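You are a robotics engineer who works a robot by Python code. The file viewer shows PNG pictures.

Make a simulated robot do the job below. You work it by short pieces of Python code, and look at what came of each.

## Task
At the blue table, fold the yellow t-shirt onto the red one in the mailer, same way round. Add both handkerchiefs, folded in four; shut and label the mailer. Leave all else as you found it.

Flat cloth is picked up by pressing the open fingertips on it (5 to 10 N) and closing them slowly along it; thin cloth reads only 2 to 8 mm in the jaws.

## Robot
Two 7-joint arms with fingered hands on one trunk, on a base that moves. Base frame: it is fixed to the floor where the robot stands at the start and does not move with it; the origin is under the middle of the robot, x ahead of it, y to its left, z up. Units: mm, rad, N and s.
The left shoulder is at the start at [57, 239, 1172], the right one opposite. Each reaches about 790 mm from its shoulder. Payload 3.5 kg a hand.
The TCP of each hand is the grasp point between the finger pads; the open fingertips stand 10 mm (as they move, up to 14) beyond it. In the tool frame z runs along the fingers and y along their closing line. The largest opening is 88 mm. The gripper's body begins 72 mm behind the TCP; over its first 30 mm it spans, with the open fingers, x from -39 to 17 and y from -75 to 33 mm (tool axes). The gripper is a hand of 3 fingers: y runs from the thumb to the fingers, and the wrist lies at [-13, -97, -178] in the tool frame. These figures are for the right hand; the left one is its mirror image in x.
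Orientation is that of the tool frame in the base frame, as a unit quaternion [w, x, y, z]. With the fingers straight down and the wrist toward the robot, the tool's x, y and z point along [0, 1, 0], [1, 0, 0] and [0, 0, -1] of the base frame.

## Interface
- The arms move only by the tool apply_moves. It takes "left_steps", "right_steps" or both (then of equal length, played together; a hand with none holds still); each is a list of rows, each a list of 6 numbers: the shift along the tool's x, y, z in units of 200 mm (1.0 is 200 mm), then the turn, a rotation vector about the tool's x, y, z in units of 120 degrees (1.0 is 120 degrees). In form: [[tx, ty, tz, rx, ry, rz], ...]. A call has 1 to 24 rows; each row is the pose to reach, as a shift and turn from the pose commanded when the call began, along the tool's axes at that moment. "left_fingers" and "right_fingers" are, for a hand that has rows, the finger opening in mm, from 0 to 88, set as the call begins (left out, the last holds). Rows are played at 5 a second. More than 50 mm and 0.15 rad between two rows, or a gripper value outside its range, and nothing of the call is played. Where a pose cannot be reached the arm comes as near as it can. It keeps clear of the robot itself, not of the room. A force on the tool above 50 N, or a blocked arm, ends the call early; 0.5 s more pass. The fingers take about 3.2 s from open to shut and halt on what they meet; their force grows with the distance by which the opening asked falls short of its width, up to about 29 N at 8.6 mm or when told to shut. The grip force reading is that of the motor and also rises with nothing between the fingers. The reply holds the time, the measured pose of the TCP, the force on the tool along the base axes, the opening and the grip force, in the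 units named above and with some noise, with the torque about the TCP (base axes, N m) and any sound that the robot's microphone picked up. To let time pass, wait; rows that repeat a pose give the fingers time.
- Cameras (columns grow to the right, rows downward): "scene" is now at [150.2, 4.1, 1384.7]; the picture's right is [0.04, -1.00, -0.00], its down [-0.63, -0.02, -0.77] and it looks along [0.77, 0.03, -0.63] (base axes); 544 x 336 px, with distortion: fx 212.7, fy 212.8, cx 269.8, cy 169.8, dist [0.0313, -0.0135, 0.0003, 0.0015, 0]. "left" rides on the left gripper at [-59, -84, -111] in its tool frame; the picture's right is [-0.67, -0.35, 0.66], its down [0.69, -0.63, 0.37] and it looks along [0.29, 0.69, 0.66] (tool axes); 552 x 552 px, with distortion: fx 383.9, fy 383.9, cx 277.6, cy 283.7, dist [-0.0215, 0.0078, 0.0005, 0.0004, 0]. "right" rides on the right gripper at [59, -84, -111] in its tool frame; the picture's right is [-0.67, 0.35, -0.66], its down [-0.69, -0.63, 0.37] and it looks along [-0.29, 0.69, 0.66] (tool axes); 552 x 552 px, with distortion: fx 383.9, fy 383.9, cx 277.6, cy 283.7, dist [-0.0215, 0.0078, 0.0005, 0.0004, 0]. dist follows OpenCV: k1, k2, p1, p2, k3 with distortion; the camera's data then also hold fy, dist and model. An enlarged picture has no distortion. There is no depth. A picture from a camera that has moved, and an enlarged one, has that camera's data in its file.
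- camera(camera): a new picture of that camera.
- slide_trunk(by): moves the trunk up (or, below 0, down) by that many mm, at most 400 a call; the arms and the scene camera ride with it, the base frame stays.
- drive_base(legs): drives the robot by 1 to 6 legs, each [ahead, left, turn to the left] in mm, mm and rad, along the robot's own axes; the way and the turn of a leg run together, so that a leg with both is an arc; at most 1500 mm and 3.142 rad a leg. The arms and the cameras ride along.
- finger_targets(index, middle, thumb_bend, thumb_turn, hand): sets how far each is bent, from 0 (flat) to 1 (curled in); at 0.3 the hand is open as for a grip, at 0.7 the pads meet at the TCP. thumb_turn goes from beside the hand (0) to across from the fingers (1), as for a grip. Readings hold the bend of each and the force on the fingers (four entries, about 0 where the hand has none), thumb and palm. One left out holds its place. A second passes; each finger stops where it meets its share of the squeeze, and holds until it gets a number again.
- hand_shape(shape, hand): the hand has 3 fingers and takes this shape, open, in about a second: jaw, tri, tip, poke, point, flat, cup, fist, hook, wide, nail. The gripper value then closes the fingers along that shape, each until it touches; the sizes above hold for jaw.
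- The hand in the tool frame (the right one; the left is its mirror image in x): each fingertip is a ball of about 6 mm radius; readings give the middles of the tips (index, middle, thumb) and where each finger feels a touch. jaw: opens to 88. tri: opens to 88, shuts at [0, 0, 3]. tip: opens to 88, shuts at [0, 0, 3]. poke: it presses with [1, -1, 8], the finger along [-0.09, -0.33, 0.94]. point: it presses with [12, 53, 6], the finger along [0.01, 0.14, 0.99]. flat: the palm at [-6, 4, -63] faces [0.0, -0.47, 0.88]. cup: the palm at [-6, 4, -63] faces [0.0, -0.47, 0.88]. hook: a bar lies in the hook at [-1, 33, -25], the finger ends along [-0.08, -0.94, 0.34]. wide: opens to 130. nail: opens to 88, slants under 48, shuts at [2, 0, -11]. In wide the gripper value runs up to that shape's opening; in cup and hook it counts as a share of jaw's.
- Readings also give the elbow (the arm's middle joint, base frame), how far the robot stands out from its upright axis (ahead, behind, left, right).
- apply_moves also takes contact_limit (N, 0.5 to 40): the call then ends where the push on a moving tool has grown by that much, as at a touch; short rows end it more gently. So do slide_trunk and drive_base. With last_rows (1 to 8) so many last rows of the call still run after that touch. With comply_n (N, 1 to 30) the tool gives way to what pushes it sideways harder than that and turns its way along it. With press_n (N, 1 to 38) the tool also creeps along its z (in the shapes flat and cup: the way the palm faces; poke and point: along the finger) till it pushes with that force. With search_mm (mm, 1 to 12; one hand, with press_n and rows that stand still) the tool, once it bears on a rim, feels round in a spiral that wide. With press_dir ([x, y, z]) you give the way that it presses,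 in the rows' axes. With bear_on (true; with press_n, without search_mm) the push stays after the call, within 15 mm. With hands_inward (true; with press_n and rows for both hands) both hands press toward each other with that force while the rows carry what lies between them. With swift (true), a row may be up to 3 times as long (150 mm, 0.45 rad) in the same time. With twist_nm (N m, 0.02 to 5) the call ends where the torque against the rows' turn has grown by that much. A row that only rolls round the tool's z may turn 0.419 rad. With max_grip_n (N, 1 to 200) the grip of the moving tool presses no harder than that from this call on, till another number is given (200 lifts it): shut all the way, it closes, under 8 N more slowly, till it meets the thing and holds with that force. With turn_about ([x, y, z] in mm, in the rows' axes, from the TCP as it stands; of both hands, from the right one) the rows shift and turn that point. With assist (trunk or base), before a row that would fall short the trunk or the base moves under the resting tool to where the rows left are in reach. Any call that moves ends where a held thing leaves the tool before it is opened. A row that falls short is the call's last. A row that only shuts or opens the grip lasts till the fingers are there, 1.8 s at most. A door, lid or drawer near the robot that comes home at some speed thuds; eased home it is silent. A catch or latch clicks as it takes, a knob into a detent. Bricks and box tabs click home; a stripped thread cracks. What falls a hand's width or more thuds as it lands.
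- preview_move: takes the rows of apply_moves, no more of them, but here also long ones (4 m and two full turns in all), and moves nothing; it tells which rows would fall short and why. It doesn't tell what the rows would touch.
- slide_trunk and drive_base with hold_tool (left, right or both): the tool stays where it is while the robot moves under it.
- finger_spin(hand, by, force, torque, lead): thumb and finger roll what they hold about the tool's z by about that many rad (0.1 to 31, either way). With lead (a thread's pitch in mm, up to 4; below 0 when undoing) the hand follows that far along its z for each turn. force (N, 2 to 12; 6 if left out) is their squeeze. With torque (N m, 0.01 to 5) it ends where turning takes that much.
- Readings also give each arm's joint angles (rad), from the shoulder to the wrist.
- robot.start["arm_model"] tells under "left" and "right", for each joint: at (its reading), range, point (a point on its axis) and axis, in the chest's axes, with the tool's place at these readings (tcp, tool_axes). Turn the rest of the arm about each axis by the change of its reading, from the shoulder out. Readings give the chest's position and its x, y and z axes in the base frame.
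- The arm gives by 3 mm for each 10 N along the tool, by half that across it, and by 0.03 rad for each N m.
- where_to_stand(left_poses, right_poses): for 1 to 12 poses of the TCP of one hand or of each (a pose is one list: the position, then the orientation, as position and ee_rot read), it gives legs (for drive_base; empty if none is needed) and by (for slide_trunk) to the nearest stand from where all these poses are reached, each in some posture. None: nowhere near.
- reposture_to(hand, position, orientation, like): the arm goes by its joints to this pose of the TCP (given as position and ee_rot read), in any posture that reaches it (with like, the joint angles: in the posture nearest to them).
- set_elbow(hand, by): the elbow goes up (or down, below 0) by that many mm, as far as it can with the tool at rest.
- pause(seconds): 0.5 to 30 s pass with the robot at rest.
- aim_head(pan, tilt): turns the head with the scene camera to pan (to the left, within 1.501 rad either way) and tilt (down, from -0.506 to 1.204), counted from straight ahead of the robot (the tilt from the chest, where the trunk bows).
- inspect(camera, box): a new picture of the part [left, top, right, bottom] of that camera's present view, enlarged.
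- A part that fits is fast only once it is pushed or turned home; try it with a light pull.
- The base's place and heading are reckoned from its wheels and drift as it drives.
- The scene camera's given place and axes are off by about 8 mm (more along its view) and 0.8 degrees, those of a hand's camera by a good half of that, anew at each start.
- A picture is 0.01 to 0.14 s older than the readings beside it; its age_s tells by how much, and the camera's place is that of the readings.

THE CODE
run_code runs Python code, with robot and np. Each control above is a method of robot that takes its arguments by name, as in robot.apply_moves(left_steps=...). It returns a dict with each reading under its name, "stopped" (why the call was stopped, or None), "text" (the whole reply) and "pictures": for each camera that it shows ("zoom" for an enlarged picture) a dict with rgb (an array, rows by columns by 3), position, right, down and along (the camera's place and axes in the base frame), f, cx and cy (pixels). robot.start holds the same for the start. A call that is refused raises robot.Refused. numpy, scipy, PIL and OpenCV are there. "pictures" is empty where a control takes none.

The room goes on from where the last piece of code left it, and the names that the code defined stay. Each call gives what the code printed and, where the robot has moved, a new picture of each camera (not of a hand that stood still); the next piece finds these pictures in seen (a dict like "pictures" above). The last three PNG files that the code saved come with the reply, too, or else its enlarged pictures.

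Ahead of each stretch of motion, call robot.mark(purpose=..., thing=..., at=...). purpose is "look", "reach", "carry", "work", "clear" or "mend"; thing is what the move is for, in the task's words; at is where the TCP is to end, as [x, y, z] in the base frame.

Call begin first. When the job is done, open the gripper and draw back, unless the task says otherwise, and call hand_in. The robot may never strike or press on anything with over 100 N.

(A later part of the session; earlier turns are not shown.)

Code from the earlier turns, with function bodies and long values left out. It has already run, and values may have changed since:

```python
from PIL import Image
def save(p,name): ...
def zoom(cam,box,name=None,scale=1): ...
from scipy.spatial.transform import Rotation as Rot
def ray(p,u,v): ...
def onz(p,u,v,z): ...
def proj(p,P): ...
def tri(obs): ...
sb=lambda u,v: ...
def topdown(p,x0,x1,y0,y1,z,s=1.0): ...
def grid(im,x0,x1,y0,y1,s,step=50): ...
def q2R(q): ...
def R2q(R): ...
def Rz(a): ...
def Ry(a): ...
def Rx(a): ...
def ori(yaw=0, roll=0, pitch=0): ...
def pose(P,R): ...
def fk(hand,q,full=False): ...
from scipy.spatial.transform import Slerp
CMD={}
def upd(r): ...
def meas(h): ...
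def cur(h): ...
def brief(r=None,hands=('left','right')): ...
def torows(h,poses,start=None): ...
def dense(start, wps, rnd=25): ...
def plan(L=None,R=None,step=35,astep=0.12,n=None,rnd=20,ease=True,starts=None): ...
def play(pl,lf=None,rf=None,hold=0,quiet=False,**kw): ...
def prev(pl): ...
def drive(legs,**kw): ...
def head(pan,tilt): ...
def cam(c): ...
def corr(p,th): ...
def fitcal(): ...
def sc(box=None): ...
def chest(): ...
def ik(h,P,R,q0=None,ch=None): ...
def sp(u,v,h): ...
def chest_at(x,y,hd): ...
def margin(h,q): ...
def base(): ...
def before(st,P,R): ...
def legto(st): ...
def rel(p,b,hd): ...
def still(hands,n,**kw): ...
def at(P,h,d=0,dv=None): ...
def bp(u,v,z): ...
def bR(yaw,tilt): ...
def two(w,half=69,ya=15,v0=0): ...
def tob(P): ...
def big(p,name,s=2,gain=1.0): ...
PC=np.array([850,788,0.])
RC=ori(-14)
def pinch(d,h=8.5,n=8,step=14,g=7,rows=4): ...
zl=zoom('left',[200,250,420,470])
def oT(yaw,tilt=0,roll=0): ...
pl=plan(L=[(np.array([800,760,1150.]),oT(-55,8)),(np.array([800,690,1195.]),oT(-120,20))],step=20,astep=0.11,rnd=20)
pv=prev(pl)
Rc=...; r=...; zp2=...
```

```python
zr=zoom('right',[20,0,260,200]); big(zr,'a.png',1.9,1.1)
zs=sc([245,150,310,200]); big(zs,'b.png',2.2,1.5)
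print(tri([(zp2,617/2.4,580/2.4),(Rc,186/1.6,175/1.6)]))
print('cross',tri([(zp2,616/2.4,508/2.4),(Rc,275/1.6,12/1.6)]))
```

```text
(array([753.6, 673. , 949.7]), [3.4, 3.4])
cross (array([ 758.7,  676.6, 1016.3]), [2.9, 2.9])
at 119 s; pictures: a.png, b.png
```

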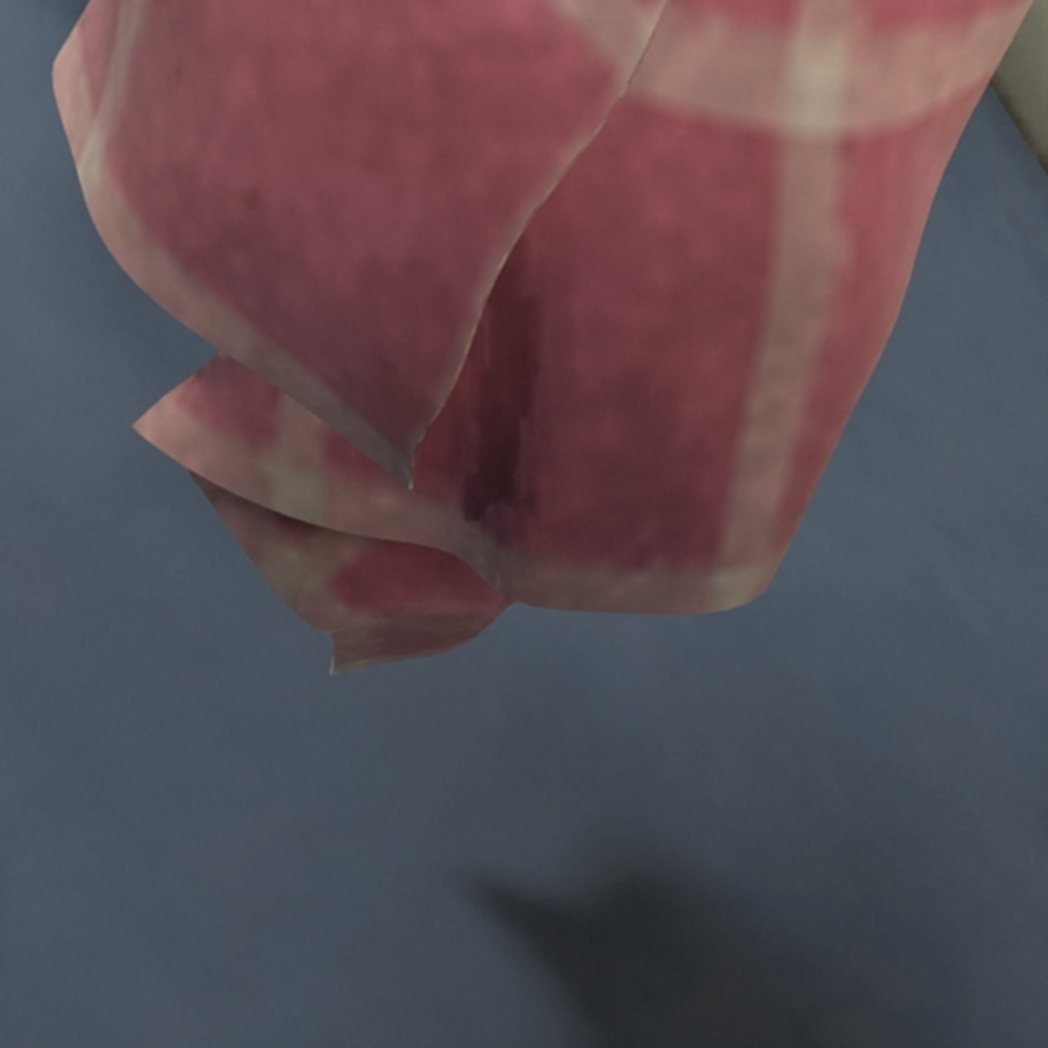

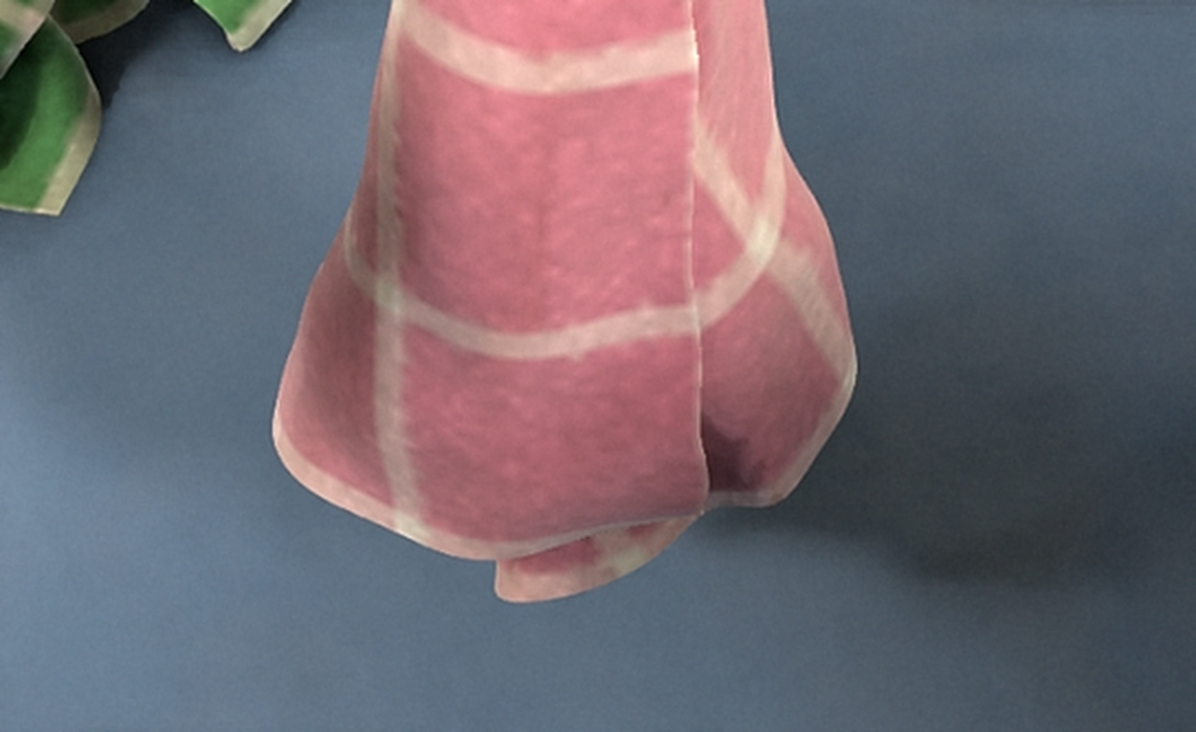

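```python
k=2.2;m=1.9
for n,a,b in (('B',(704,513),(410,487)),('edge stripe',(697,318),(640,55)),('cross behind',(765,238),(822,105)),('stripe end',(848,378),(737,598)),('inner hem',(607,556),(300,512)),('inner tip',(498,597),(135,427)),('flap stripe end',(408,535),(95,200))):
    print(n,tri([(zs,a[0]/k,a[1]/k),(zr,b[0]/m,b[1]/m)]))
def frame(z,y):
    z=np.array(z,float); z/=np.linalg.norm(z); y=np.array(y,float); y-=z*(y@z); y/=np.linalg.norm(y); return np.stack([np.cross(y,z),y,z],1)
RB=frame([0.35,0.9,-0.35],[1,-0.35,0])
GB=np.array([753,686,968.])
pl=plan(R=[(GB-RB[:,2]*45,RB)],step=30,astep=0.11); prev(pl); print(len(pl['right']))
print(ik('right',GB,RB))
```

```text
B (array([749.8, 669.1, 956.9]), [0.8, 0.8])
edge stripe (array([ 755.7,  673.6, 1017.8]), [0.3, 0.3])
cross behind (array([ 769.4,  661.4, 1024.3]), [0.3, 0.3])
stripe end (array([779.9, 639.4, 962.8]), [0.3, 0.3])
inner hem (array([758.3, 686.9, 926.5]), [0.5, 0.5])
inner tip (array([753. , 709.6, 917. ]), [0.4, 0.4])
flap stripe end (array([756.2, 728.2, 936.7]), [0.6, 0.6])
preview: every row is in reach
right fingertips at the last pose, as now bent (base frame): [[754.0, 646.0, 987.0], [753.0, 642.0, 974.0], [722.0, 655.0, 982.0]]
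14
(array([ 0.2,  0.4, -0.8,  1.8, -0.2, -0.5,  2.2]), np.float64(0.022460454358569377), array([ 395.5,  360. , 1025.4]), array([ 600.6,  560.9, 1015.7]))
at 119 s; pictures: scene
```

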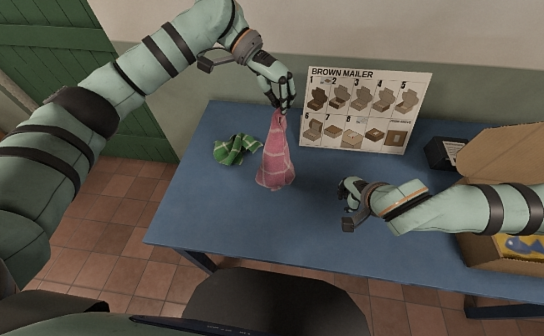

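```python
RB=frame([0.3,0.9,-0.33],[1,-0.33,0]); GB=np.array([749,684,971.])
robot.mark(purpose='reach',thing='pink handkerchief',at=list(GB))
pl=plan(R=[(GB-RB[:,2]*80+np.array([-8,0,0]),None),(GB-RB[:,2]*38,RB)],step=30,astep=0.11)
Rm=Slerp([0,1],Rot.from_matrix([cur('right')[1],RB]))(0.85).as_matrix()
pl=plan(R=[(GB-RB[:,2]*80+np.array([-8,0,0]),Rm),(GB-RB[:,2]*38,RB)],step=25,astep=0.11)
r=play(pl,rf=21)
zr=zoom('right',[100,180,400,480]); big(zr,'a.png',1.8,1.1)
zs=sc([245,150,330,215]); big(zs,'b.png',2.2,1.5)
print(r['right_fingertips'])
```

```text
t 122.7 stopped: None base [348.7, 702.7, -0.11]
  right [737.9, 651.1, 983.3] F [0.8, 2.9, 2.8] gap 21.8 grip 0.1 elbow [410.0, 296.0, 1062.0] ff [0.0, 0.1, 0.0, 0.1, 0.0, 0.0]
  > right joints allow a turn about the tool's z of: [1.396, -5.061]
[[5.0, 17.0, 2.9], [-9.1, 16.4, 3.7], [-0.1, -17.8, 2.0]]
at 123 s; pictures: scene, right, a.png, b.png
```

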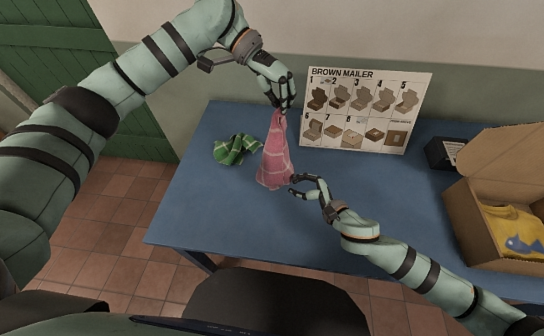

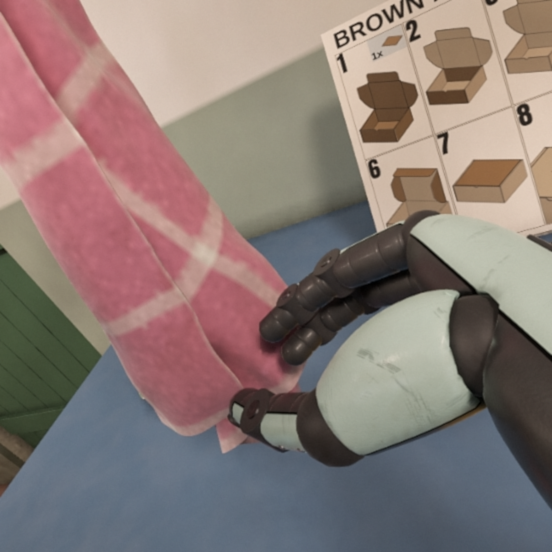

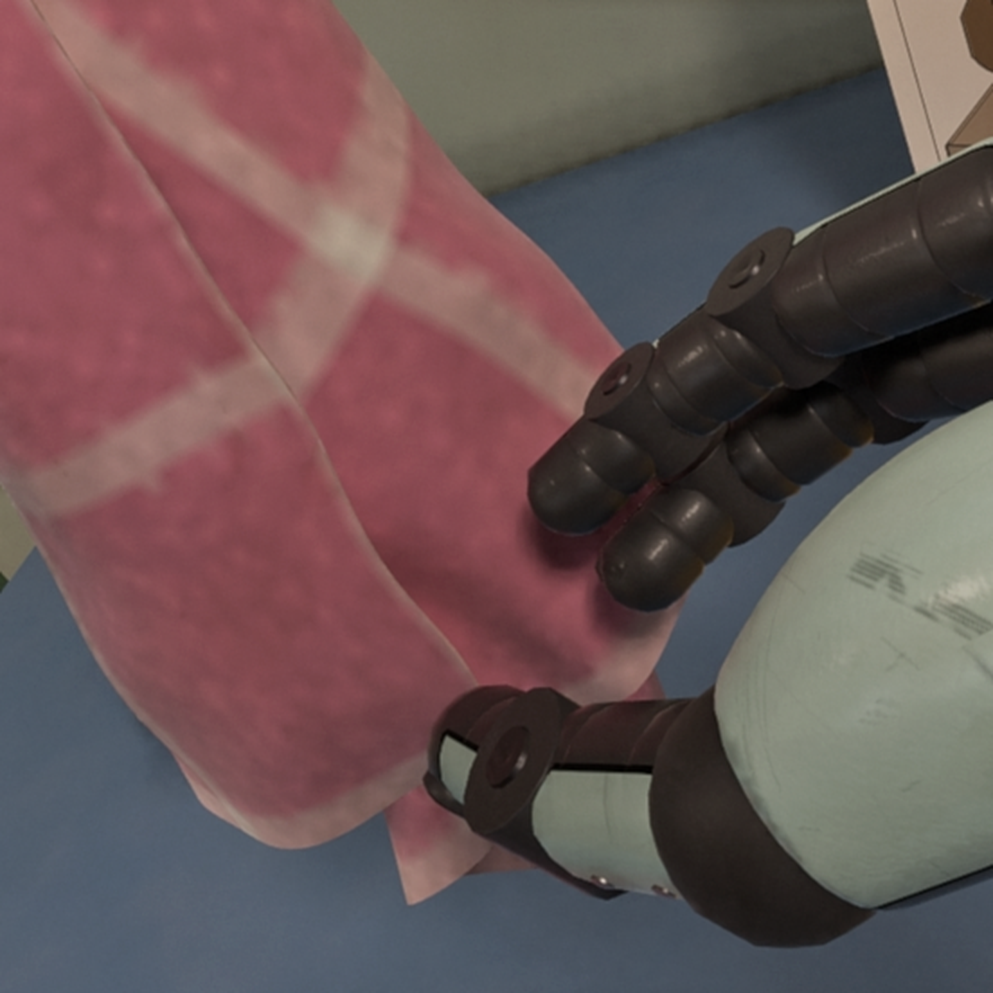

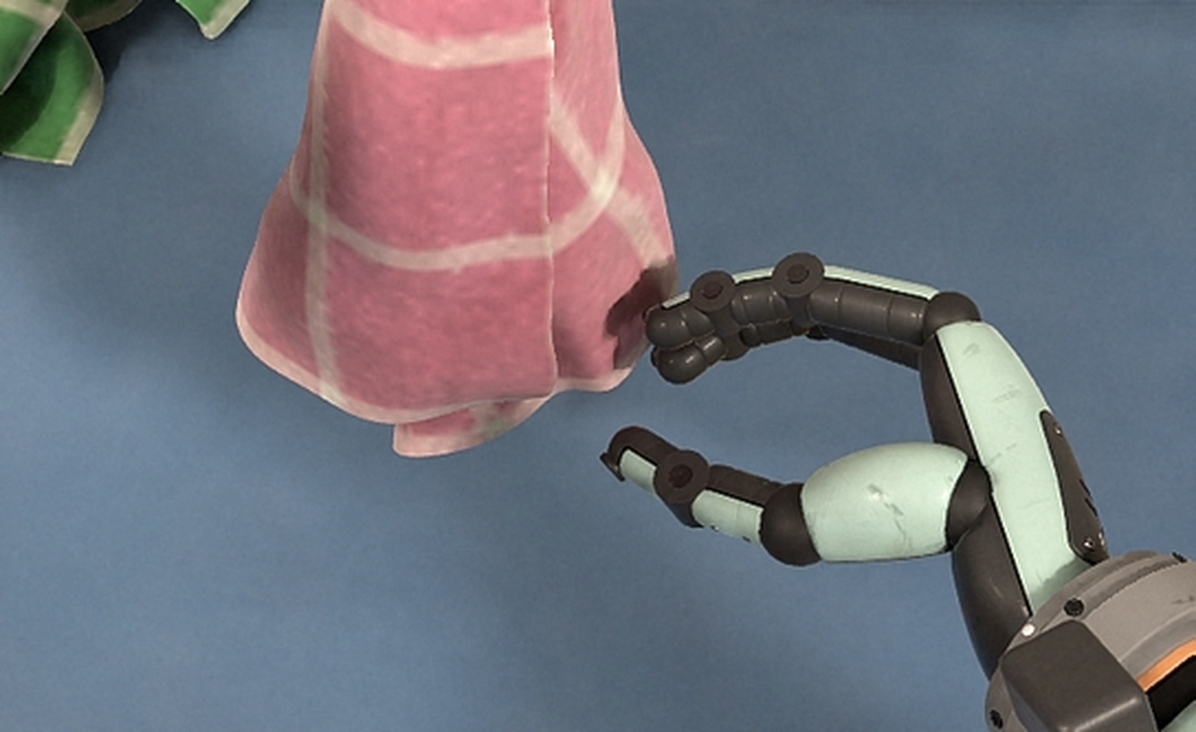

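```python
GB=np.array([748,686,970.])
r=play(plan(R=[(GB,RB)],step=10))
zr=zoom('right',[100,180,400,480]); big(zr,'a.png',1.6,1.1)
zs=sc([245,150,330,215]); big(zs,'b.png',2.2,1.5)
```

```text
t 124.6 stopped: None base [348.7, 702.7, -0.11]
  right [748.4, 687.6, 970.5] F [1.2, 2.5, 2.7] gap 21.8 grip 0.1 elbow [424.0, 329.0, 1047.0] ff [0.0, 0.0, 0.0, 0.0, 0.0, 0.0]
  > right joints allow a turn about the tool's z of: [1.571, -5.061]
at 125 s; pictures: scene, right, a.png, b.png
```

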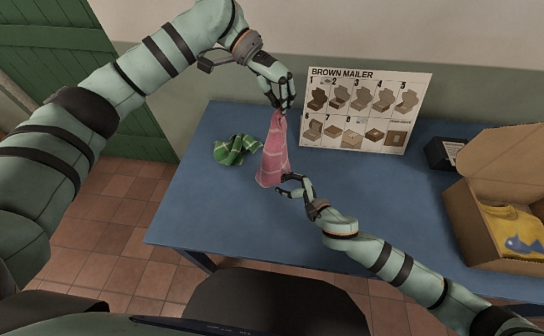

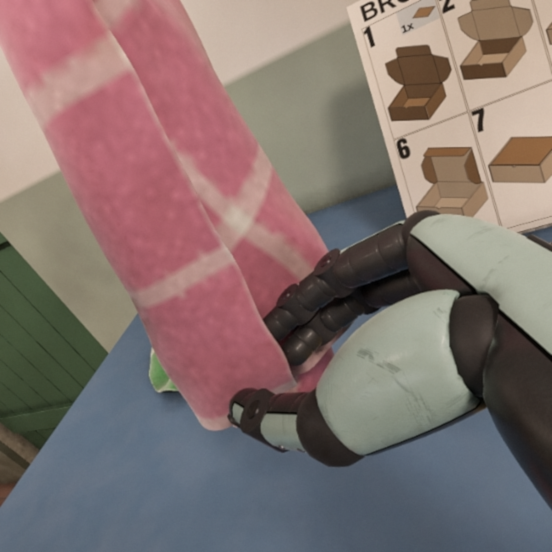

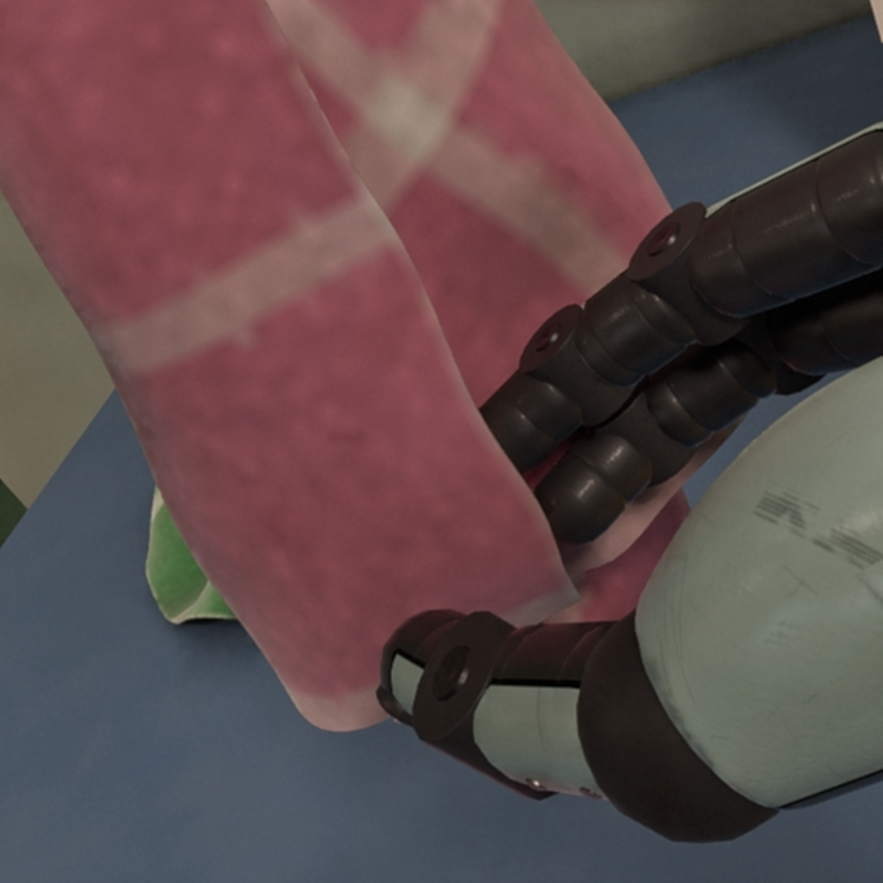

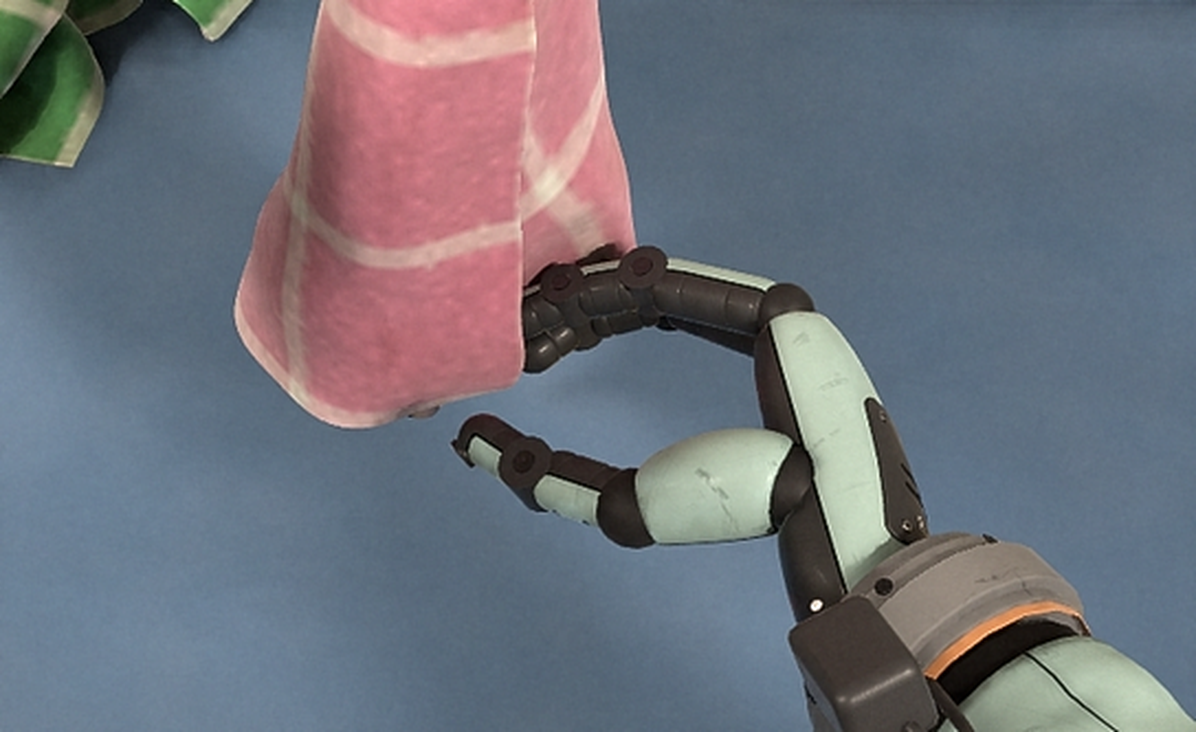

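```python
GB=np.array([749,697,970.])
r=play(plan(R=[(GB,RB)],n=2,ease=False),quiet=True)
r=still(('right',),3,right_fingers=0,max_grip_n=7)
print(r['right_fingertips'])
zr=zoom('right',[100,180,400,480]); big(zr,'a.png',1.6,1.1)
zs=sc([245,150,330,215]); big(zs,'b.png',2.2,1.5)
```

```text
t 127.9 stopped: None base [348.7, 702.7, -0.11]
  right [749.2, 698.3, 970.1] F [0.0, 2.3, 1.5] gap 0.0 grip 7.2 elbow [427.0, 338.0, 1044.0] ff [0.0, 0.0, 0.0, 0.0, 0.1, 0.1]
  > right joints allow a turn about the tool's z of: [1.571, -5.061]
[[4.7, 2.9, 3.6], [-8.9, 0.0, 5.1], [0.4, -6.7, 3.9]]
at 128 s; pictures: scene, right, a.png, b.png
```

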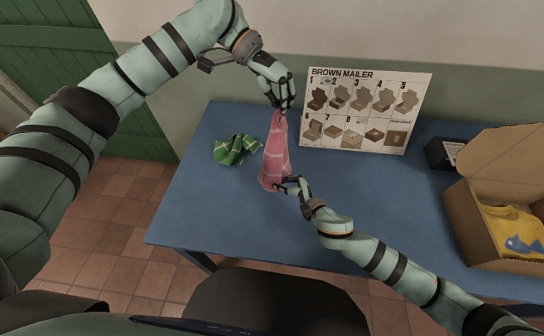

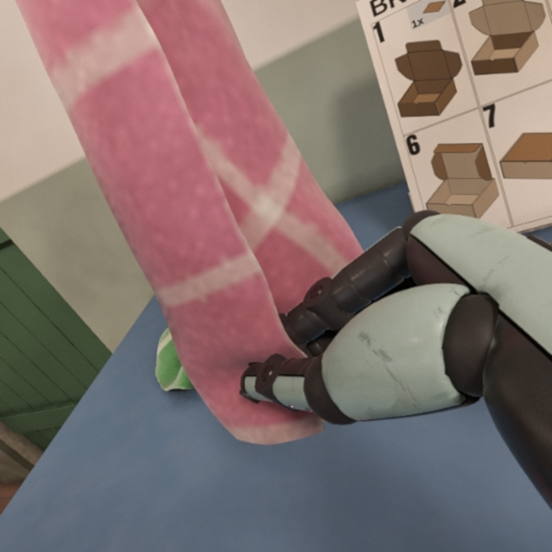

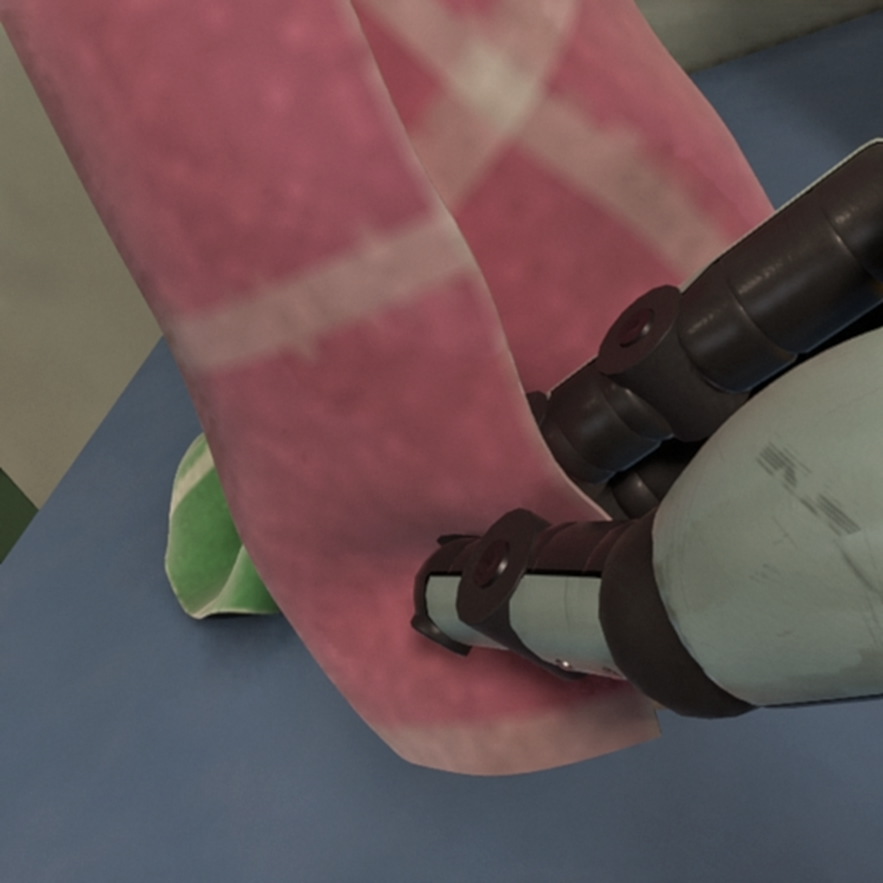

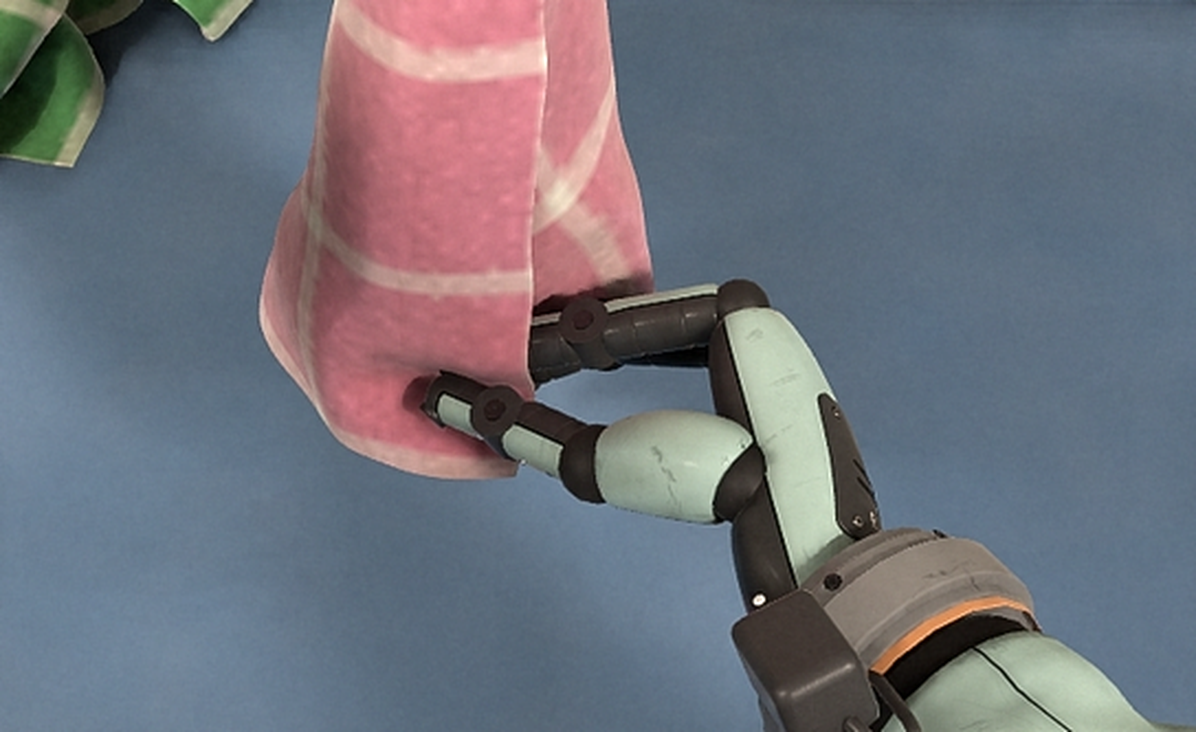

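```python
HA=-6.0; HO=np.array([690,665,0.])
def hp(u,v,z): return HO+Rz(HA)@np.array([u,v,0])+np.array([0,0,z])
def hR(yaw,tilt=0,roll=0): return Rz(HA)@Ry(-tilt)@Rx(roll)@ori(yaw)
def slp(Ra,Rb,t): return Slerp([0,1],Rot.from_matrix([Ra,Rb]))(t).as_matrix()
RLe=hR(-15,10,-15); RRe=hR(10,10,15)
L0,R0_=cur('left'),cur('right')
Lm=hp(55,85,1165); Rm=hp(15,-60,1015)
print(np.linalg.norm(Lm-Rm),RLe[:,2],RRe[:,2])
robot.mark(purpose='work',thing='pink handkerchief',at=list(hp(0,112,1100)))
pl=plan(L=[(Lm,slp(L0[1],RLe,0.55)),(hp(0,112,1100),RLe)],R=[(Rm,slp(R0_[1],RRe,0.5)),(hp(0,-112,1100),RRe)],step=20,astep=0.1,rnd=25)
print([round(float(np.linalg.norm(a[0]-b[0]))) for a,b in zip(pl['left'],pl['right'])])
pv=prev(pl)
if 'every row' in pv['text']:
    r=play(pl,hold=2)
    zs=sc([190,100,400,260]); big(zs,'b.png',2.2,1.4)
```

```text
212.42645786248005 [ 0.1 -0.3 -1. ] [ 0.2  0.2 -1. ]
[223, 216, 211, 207, 204, 203, 204, 206, 208, 207, 204, 201, 200, 201, 206, 212, 220, 224]
preview: left hand would fall short: row 16, 17, 18 (row 16: joint 4 at its end (1 is at the shoulder); short by 10.0 mm and 0.087 rad; the last pose is in reach with the trunk moved by 50.0 mm; with assist the robot looks for a place from which the rows are in reach)
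right hand would fall short: row 15, 16, 17, 18 (row 15: joint 4 at its end (1 is at the shoulder); short by 4.0 mm and 0.017 rad; the last pose is in reach with the trunk moved by 50.0 mm; with assist the robot looks for a place from which the rows are in reach)
left fingertips at the last pose, as now bent (base frame): [[703.0, 770.0, 1098.0], [705.0, 784.0, 1093.0], [696.0, 779.0, 1095.0]]
right fingertips at the last pose, as now bent (base frame): [[681.0, 561.0, 1098.0], [680.0, 547.0, 1093.0], [672.0, 555.0, 1094.0]]
at 128 s; pictures: scene
```

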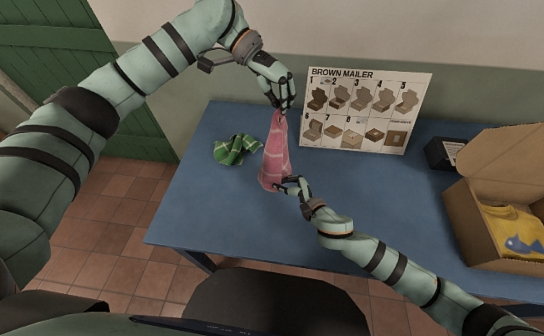

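```python
HO=np.array([725,662,0.])
RLe=hR(-15,0,-10); RRe=hR(10,0,10)
Lm=hp(35,85,1160); Rm=hp(10,-60,1010)
pl=plan(L=[(Lm,slp(L0[1],RLe,0.55)),(hp(0,112,1090),RLe)],R=[(Rm,slp(R0_[1],RRe,0.5)),(hp(0,-112,1090),RRe)],step=20,astep=0.1,rnd=25)
print([round(float(np.linalg.norm(a[0]-b[0]))) for a,b in zip(pl['left'],pl['right'])])
pv=prev(pl)
if 'every row' in pv['text']:
    r=play(pl,hold=2)
    zs=sc([190,100,400,260]); big(zs,'b.png',2.2,1.4)
```

```text
[223, 216, 211, 206, 203, 202, 201, 203, 205, 206, 204, 201, 199, 199, 202, 206, 213, 220, 224]
preview: every row is in reach
left fingertips at the last pose, as now bent (base frame): [[737.0, 767.0, 1087.0], [739.0, 782.0, 1084.0], [730.0, 776.0, 1086.0]]
right fingertips at the last pose, as now bent (base frame): [[716.0, 557.0, 1087.0], [714.0, 544.0, 1083.0], [706.0, 552.0, 1086.0]]
t 132.5 stopped: None base [348.7, 702.7, -0.11]
  left [737.0, 773.0, 1089.5] F [-0.1, -1.1, -0.2] gap 0.0 grip 6.8 elbow [625.0, 1136.0, 1243.0] ff [0.0, 0.0, 0.0, 0.0, 0.0, 0.0]
  right [712.9, 551.3, 1089.8] F [2.2, 0.6, 0.7] gap 0.0 grip 7.2 elbow [543.0, 227.0, 1309.0] ff [0.1, 0.0, 0.0, 0.0, 0.1, 0.0]
  > left joints allow a turn about the tool's z of: [5.411, -0.698]
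  > right joints allow a turn about the tool's z of: [0.698, -0.698]
at 133 s; pictures: scene, right, left, b.png
```

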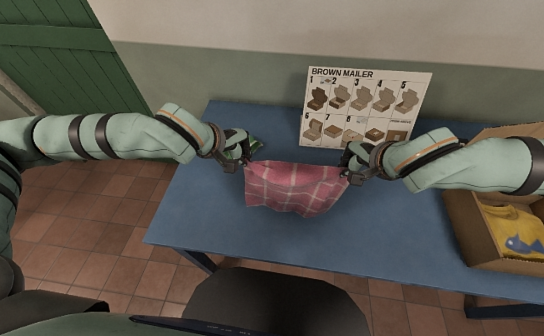

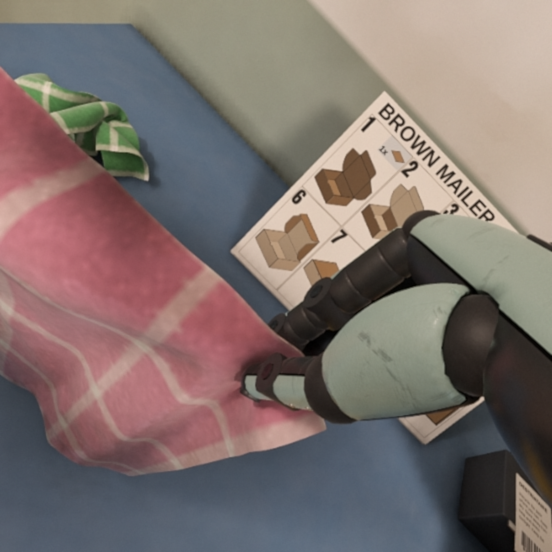

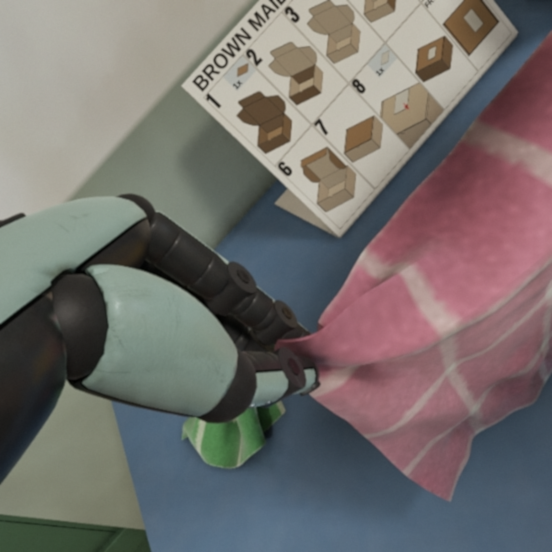

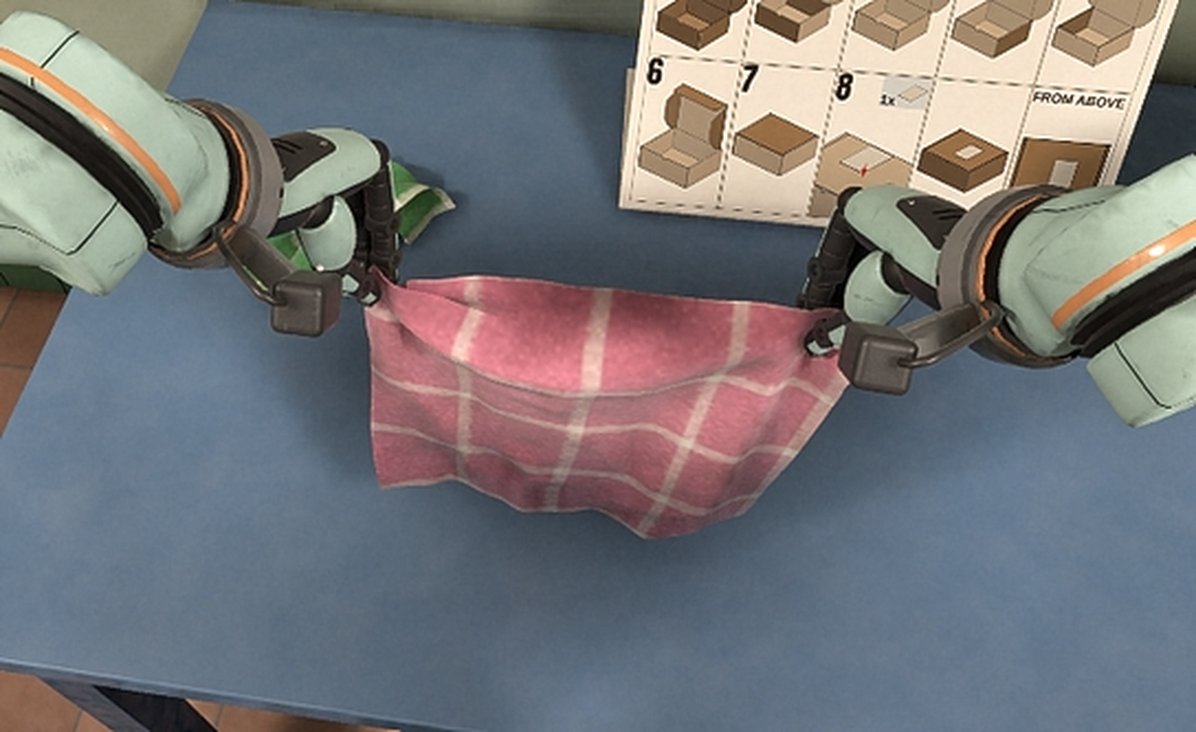

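```python
robot.mark(purpose='work',thing='pink handkerchief',at=list(hp(-15,120,1062)))
pl=plan(L=[(hp(-10,120,1066),RLe)],R=[(hp(-10,-120,1066),RRe)],step=10)
pv=prev(pl)
r=play(pl,hold=1)
zs=sc([190,100,400,260]); big(zs,'b.png',2.2,1.4); print(r['left_fingertips'],r['right_fingertips'])
```

```text
preview: every row is in reach
left fingertips at the last pose, as now bent (base frame): [[728.0, 776.0, 1062.0], [728.0, 791.0, 1061.0], [721.0, 784.0, 1062.0]]
right fingertips at the last pose, as now bent (base frame): [[705.0, 550.0, 1063.0], [703.0, 537.0, 1060.0], [696.0, 545.0, 1063.0]]
t 133.9 stopped: None base [348.7, 702.7, -0.11]
  left [727.5, 782.0, 1065.4] F [0.3, -0.7, -0.1] gap 0.0 grip 6.7 elbow [612.0, 1145.0, 1228.0] ff [0.1, 0.0, 0.1, 0.1, 0.0, 0.0]
  right [702.9, 545.3, 1065.9] F [1.2, 1.8, 2.0] gap 0.0 grip 6.5 elbow [535.0, 222.0, 1291.0] ff [0.0, 0.0, 0.0, 0.0, 0.1, 0.0]
  > left joints allow a turn about the tool's z of: [5.411, -0.698]
  > right joints allow a turn about the tool's z of: [0.698, -0.698]
[[-5.1, 3.4, 3.3], [9.3, -2.9, 3.2], [-0.4, -7.0, 2.9]] [[4.7, 2.9, 3.6], [-8.9, 0.3, 3.8], [-0.6, -6.6, 3.0]]
at 134 s; pictures: scene, right, left, b.png
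```

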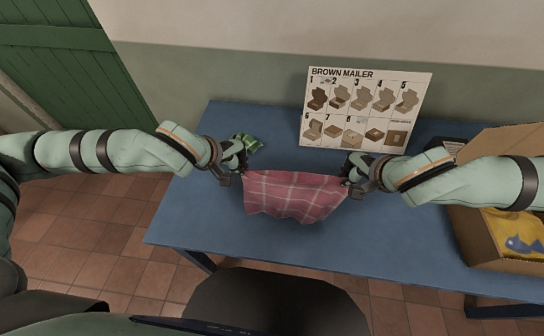

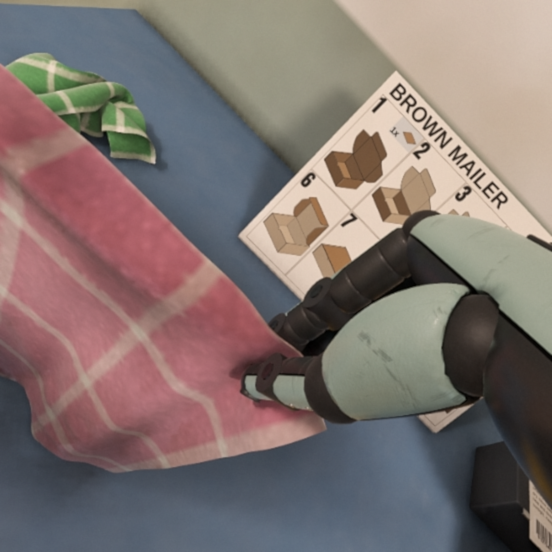

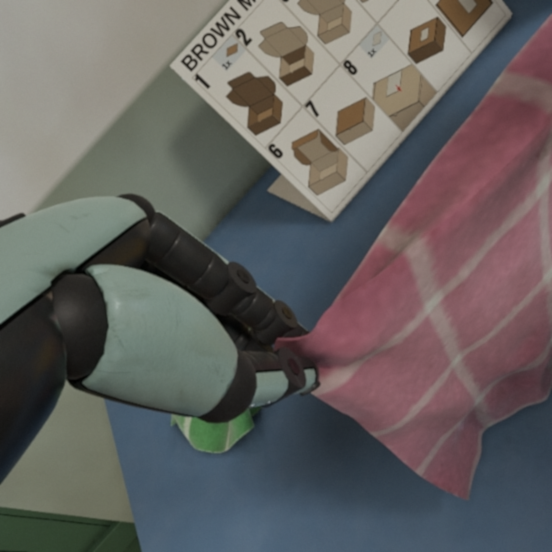

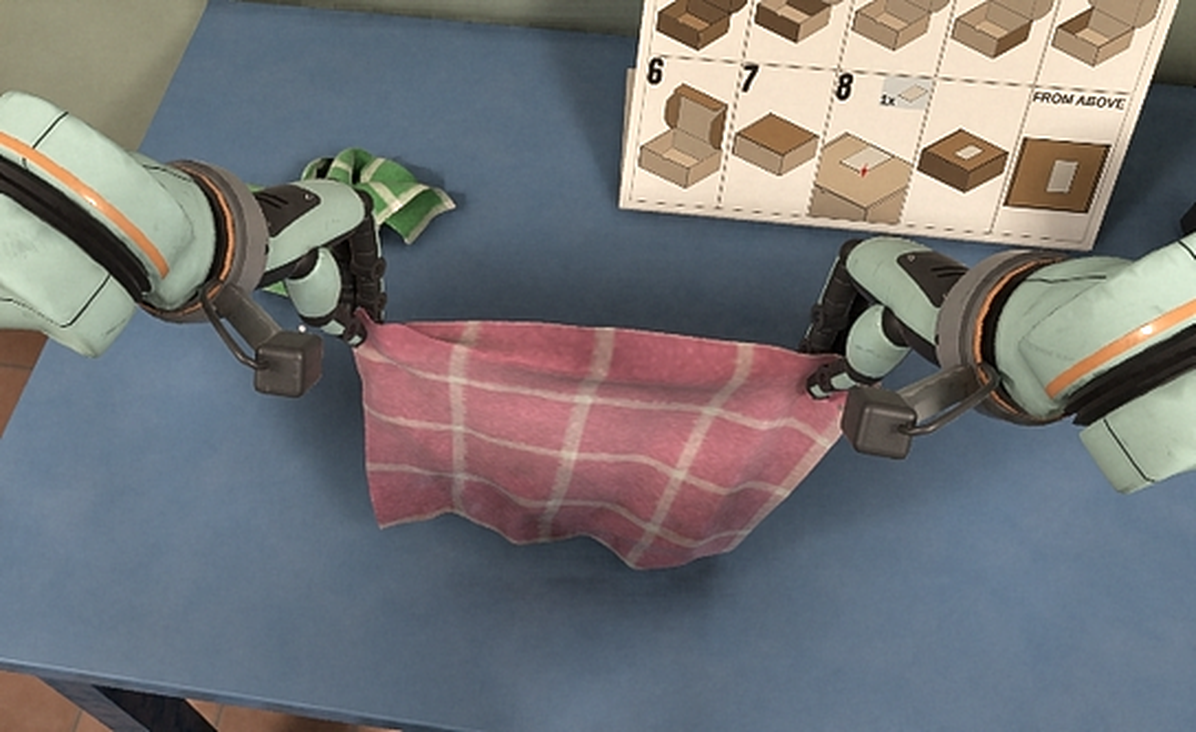

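```python
robot.mark(purpose='work',thing='pink handkerchief',at=list(hp(205,118,893)))
wl=[(-25,1035),(-5,1008),(85,935),(175,900),(205,893)]; wr=[(-25,1056),(0,1030),(100,950),(200,903),(232,895)]
pl=plan(L=[(hp(u,118,z),RLe) for u,z in wl],R=[(hp(u,-119,z),RRe) for u,z in wr],step=17,rnd=15)
pv=prev(pl)
if 'every row' in pv['text']:
    r=play(pl)
    zs=sc([200,120,400,260]); big(zs,'b.png',2.2,1.4)
    B=(600,1000,480,860)
    Image.fromarray(grid(topdown(zs,*B,803,2.0),*B,2.0,50)).save('a.png')
```

```text
preview: every row is in reach
left fingertips at the last pose, as now bent (base frame): [[942.0, 751.0, 890.0], [941.0, 766.0, 888.0], [934.0, 759.0, 889.0]]
right fingertips at the last pose, as now bent (base frame): [[946.0, 526.0, 892.0], [944.0, 512.0, 890.0], [938.0, 520.0, 892.0]]
t 139.8 stopped: None base [348.7, 702.7, -0.11]
  left [941.2, 756.9, 892.9] F [-1.0, -1.4, 0.2] gap 0.0 grip 6.6 elbow [664.0, 1018.0, 1173.0] ff [0.0, 0.0, 0.0, 0.0, 0.1, 0.0]
  right [943.4, 520.3, 894.6] F [0.3, -0.5, 1.9] gap 0.0 grip 7.3 elbow [619.0, 357.0, 1210.0] ff [0.1, 0.0, 0.0, 0.0, 0.1, 0.0]
  > left joints allow a turn about the tool's z of: [0.175, -1.571]
  > right joints allow a turn about the tool's z of: [1.222, 0.0]
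at 140 s; pictures: scene, right, left, b.png, a.png
```

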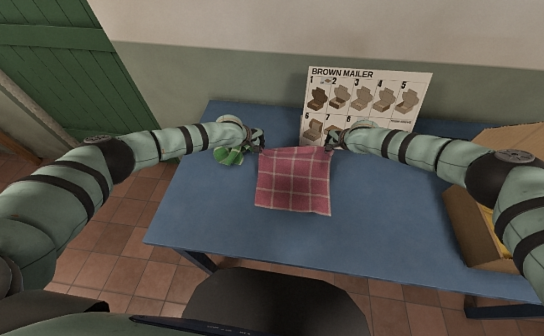

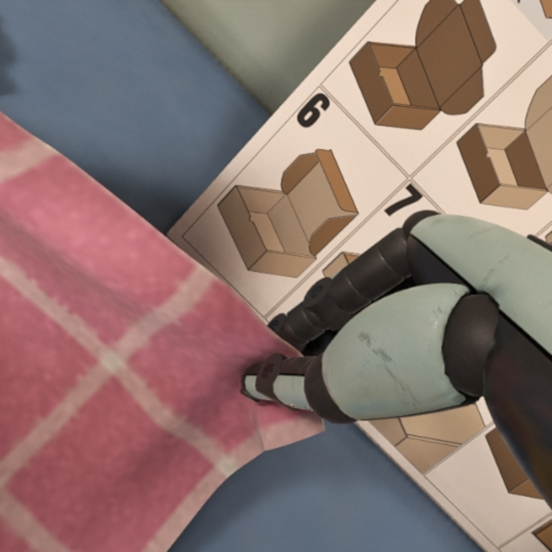

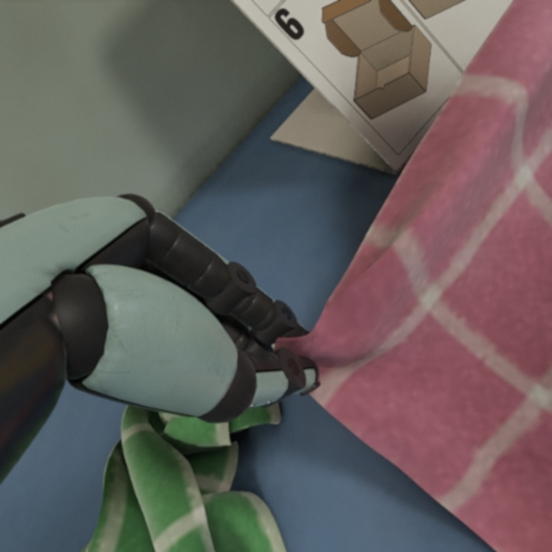

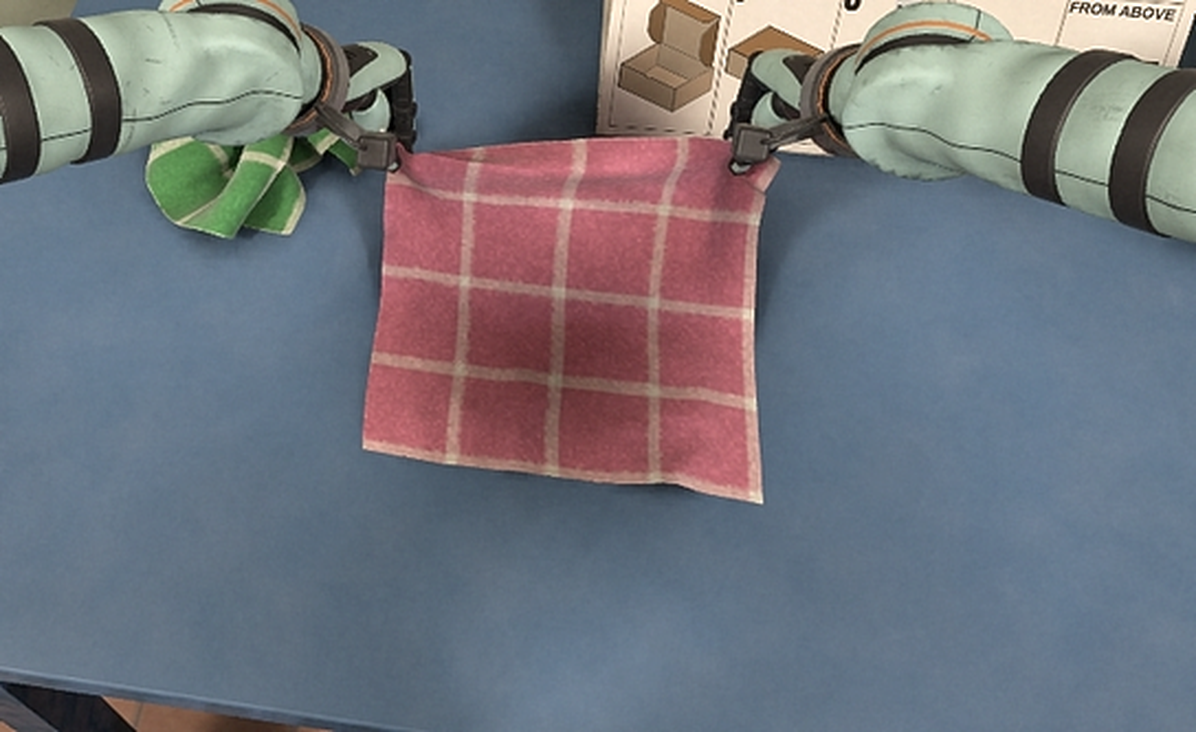

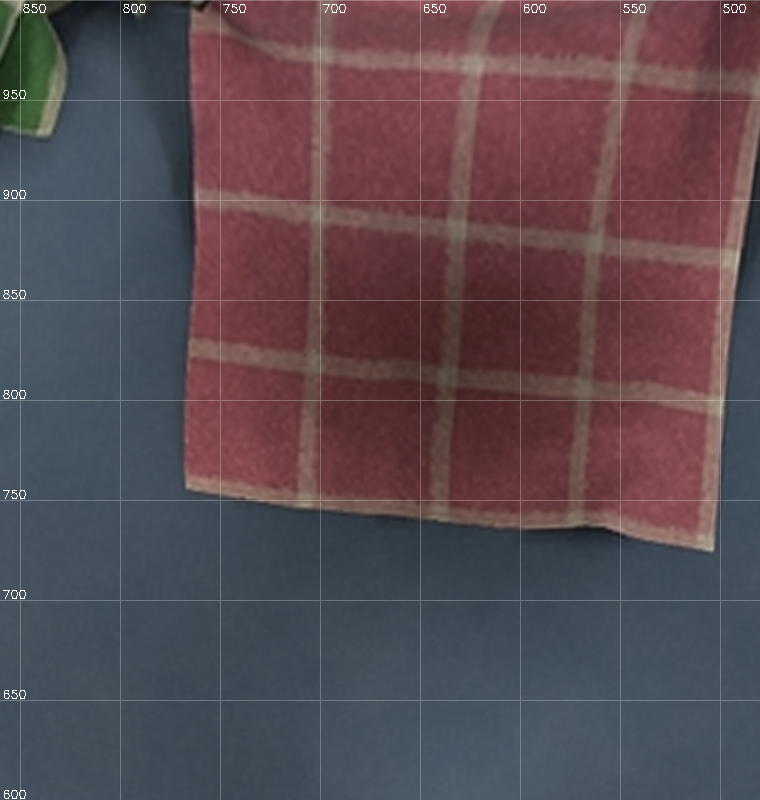

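```python
robot.mark(purpose='work',thing='pink handkerchief',at=[815,754,820])
RLf=hR(-15,10,-5); RRf=hR(10,25,5)
wl=[([888,757,886],slp(RLe,RLf,.4)),([846,756,857],slp(RLe,RLf,.8)),([816,754,821],RLf)]
wr=[([872,521,905],slp(RRe,RRf,.4)),([805,522,868],slp(RRe,RRf,.8)),([757,523,821],RRf)]
pl=plan(L=[(np.array(p,float),R) for p,R in wl],R=[(np.array(p,float),R) for p,R in wr],step=14,rnd=14)
pv=prev(pl)
if 'every row' in pv['text']:
    r=play(pl)
    zs=sc([225,140,375,240]); big(zs,'b.png',2.2,1.4)
```

```text
preview: every row is in reach
left fingertips at the last pose, as now bent (base frame): [[817.0, 747.0, 817.0], [817.0, 762.0, 816.0], [810.0, 755.0, 816.0]]
right fingertips at the last pose, as now bent (base frame): [[761.0, 529.0, 819.0], [760.0, 515.0, 817.0], [753.0, 524.0, 816.0]]
t 144.2 stopped: None base [348.7, 702.7, -0.11]
  left [815.6, 752.8, 820.5] F [0.7, 0.1, 0.1] gap 0.0 grip 6.9 elbow [568.0, 1051.0, 1081.0] ff [0.0, 0.1, 0.1, 0.0, 0.1, 0.0]
  right [757.2, 523.7, 821.4] F [0.7, 1.3, 1.3] gap 0.0 grip 6.9 elbow [453.0, 289.0, 1083.0] ff [0.0, 0.0, 0.0, 0.1, 0.1, 0.0]
  > left joints allow a turn about the tool's z of: [5.585, -1.396]
  > right joints allow a turn about the tool's z of: [1.745, -5.236]
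at 144 s; pictures: scene, right, left, b.png
```

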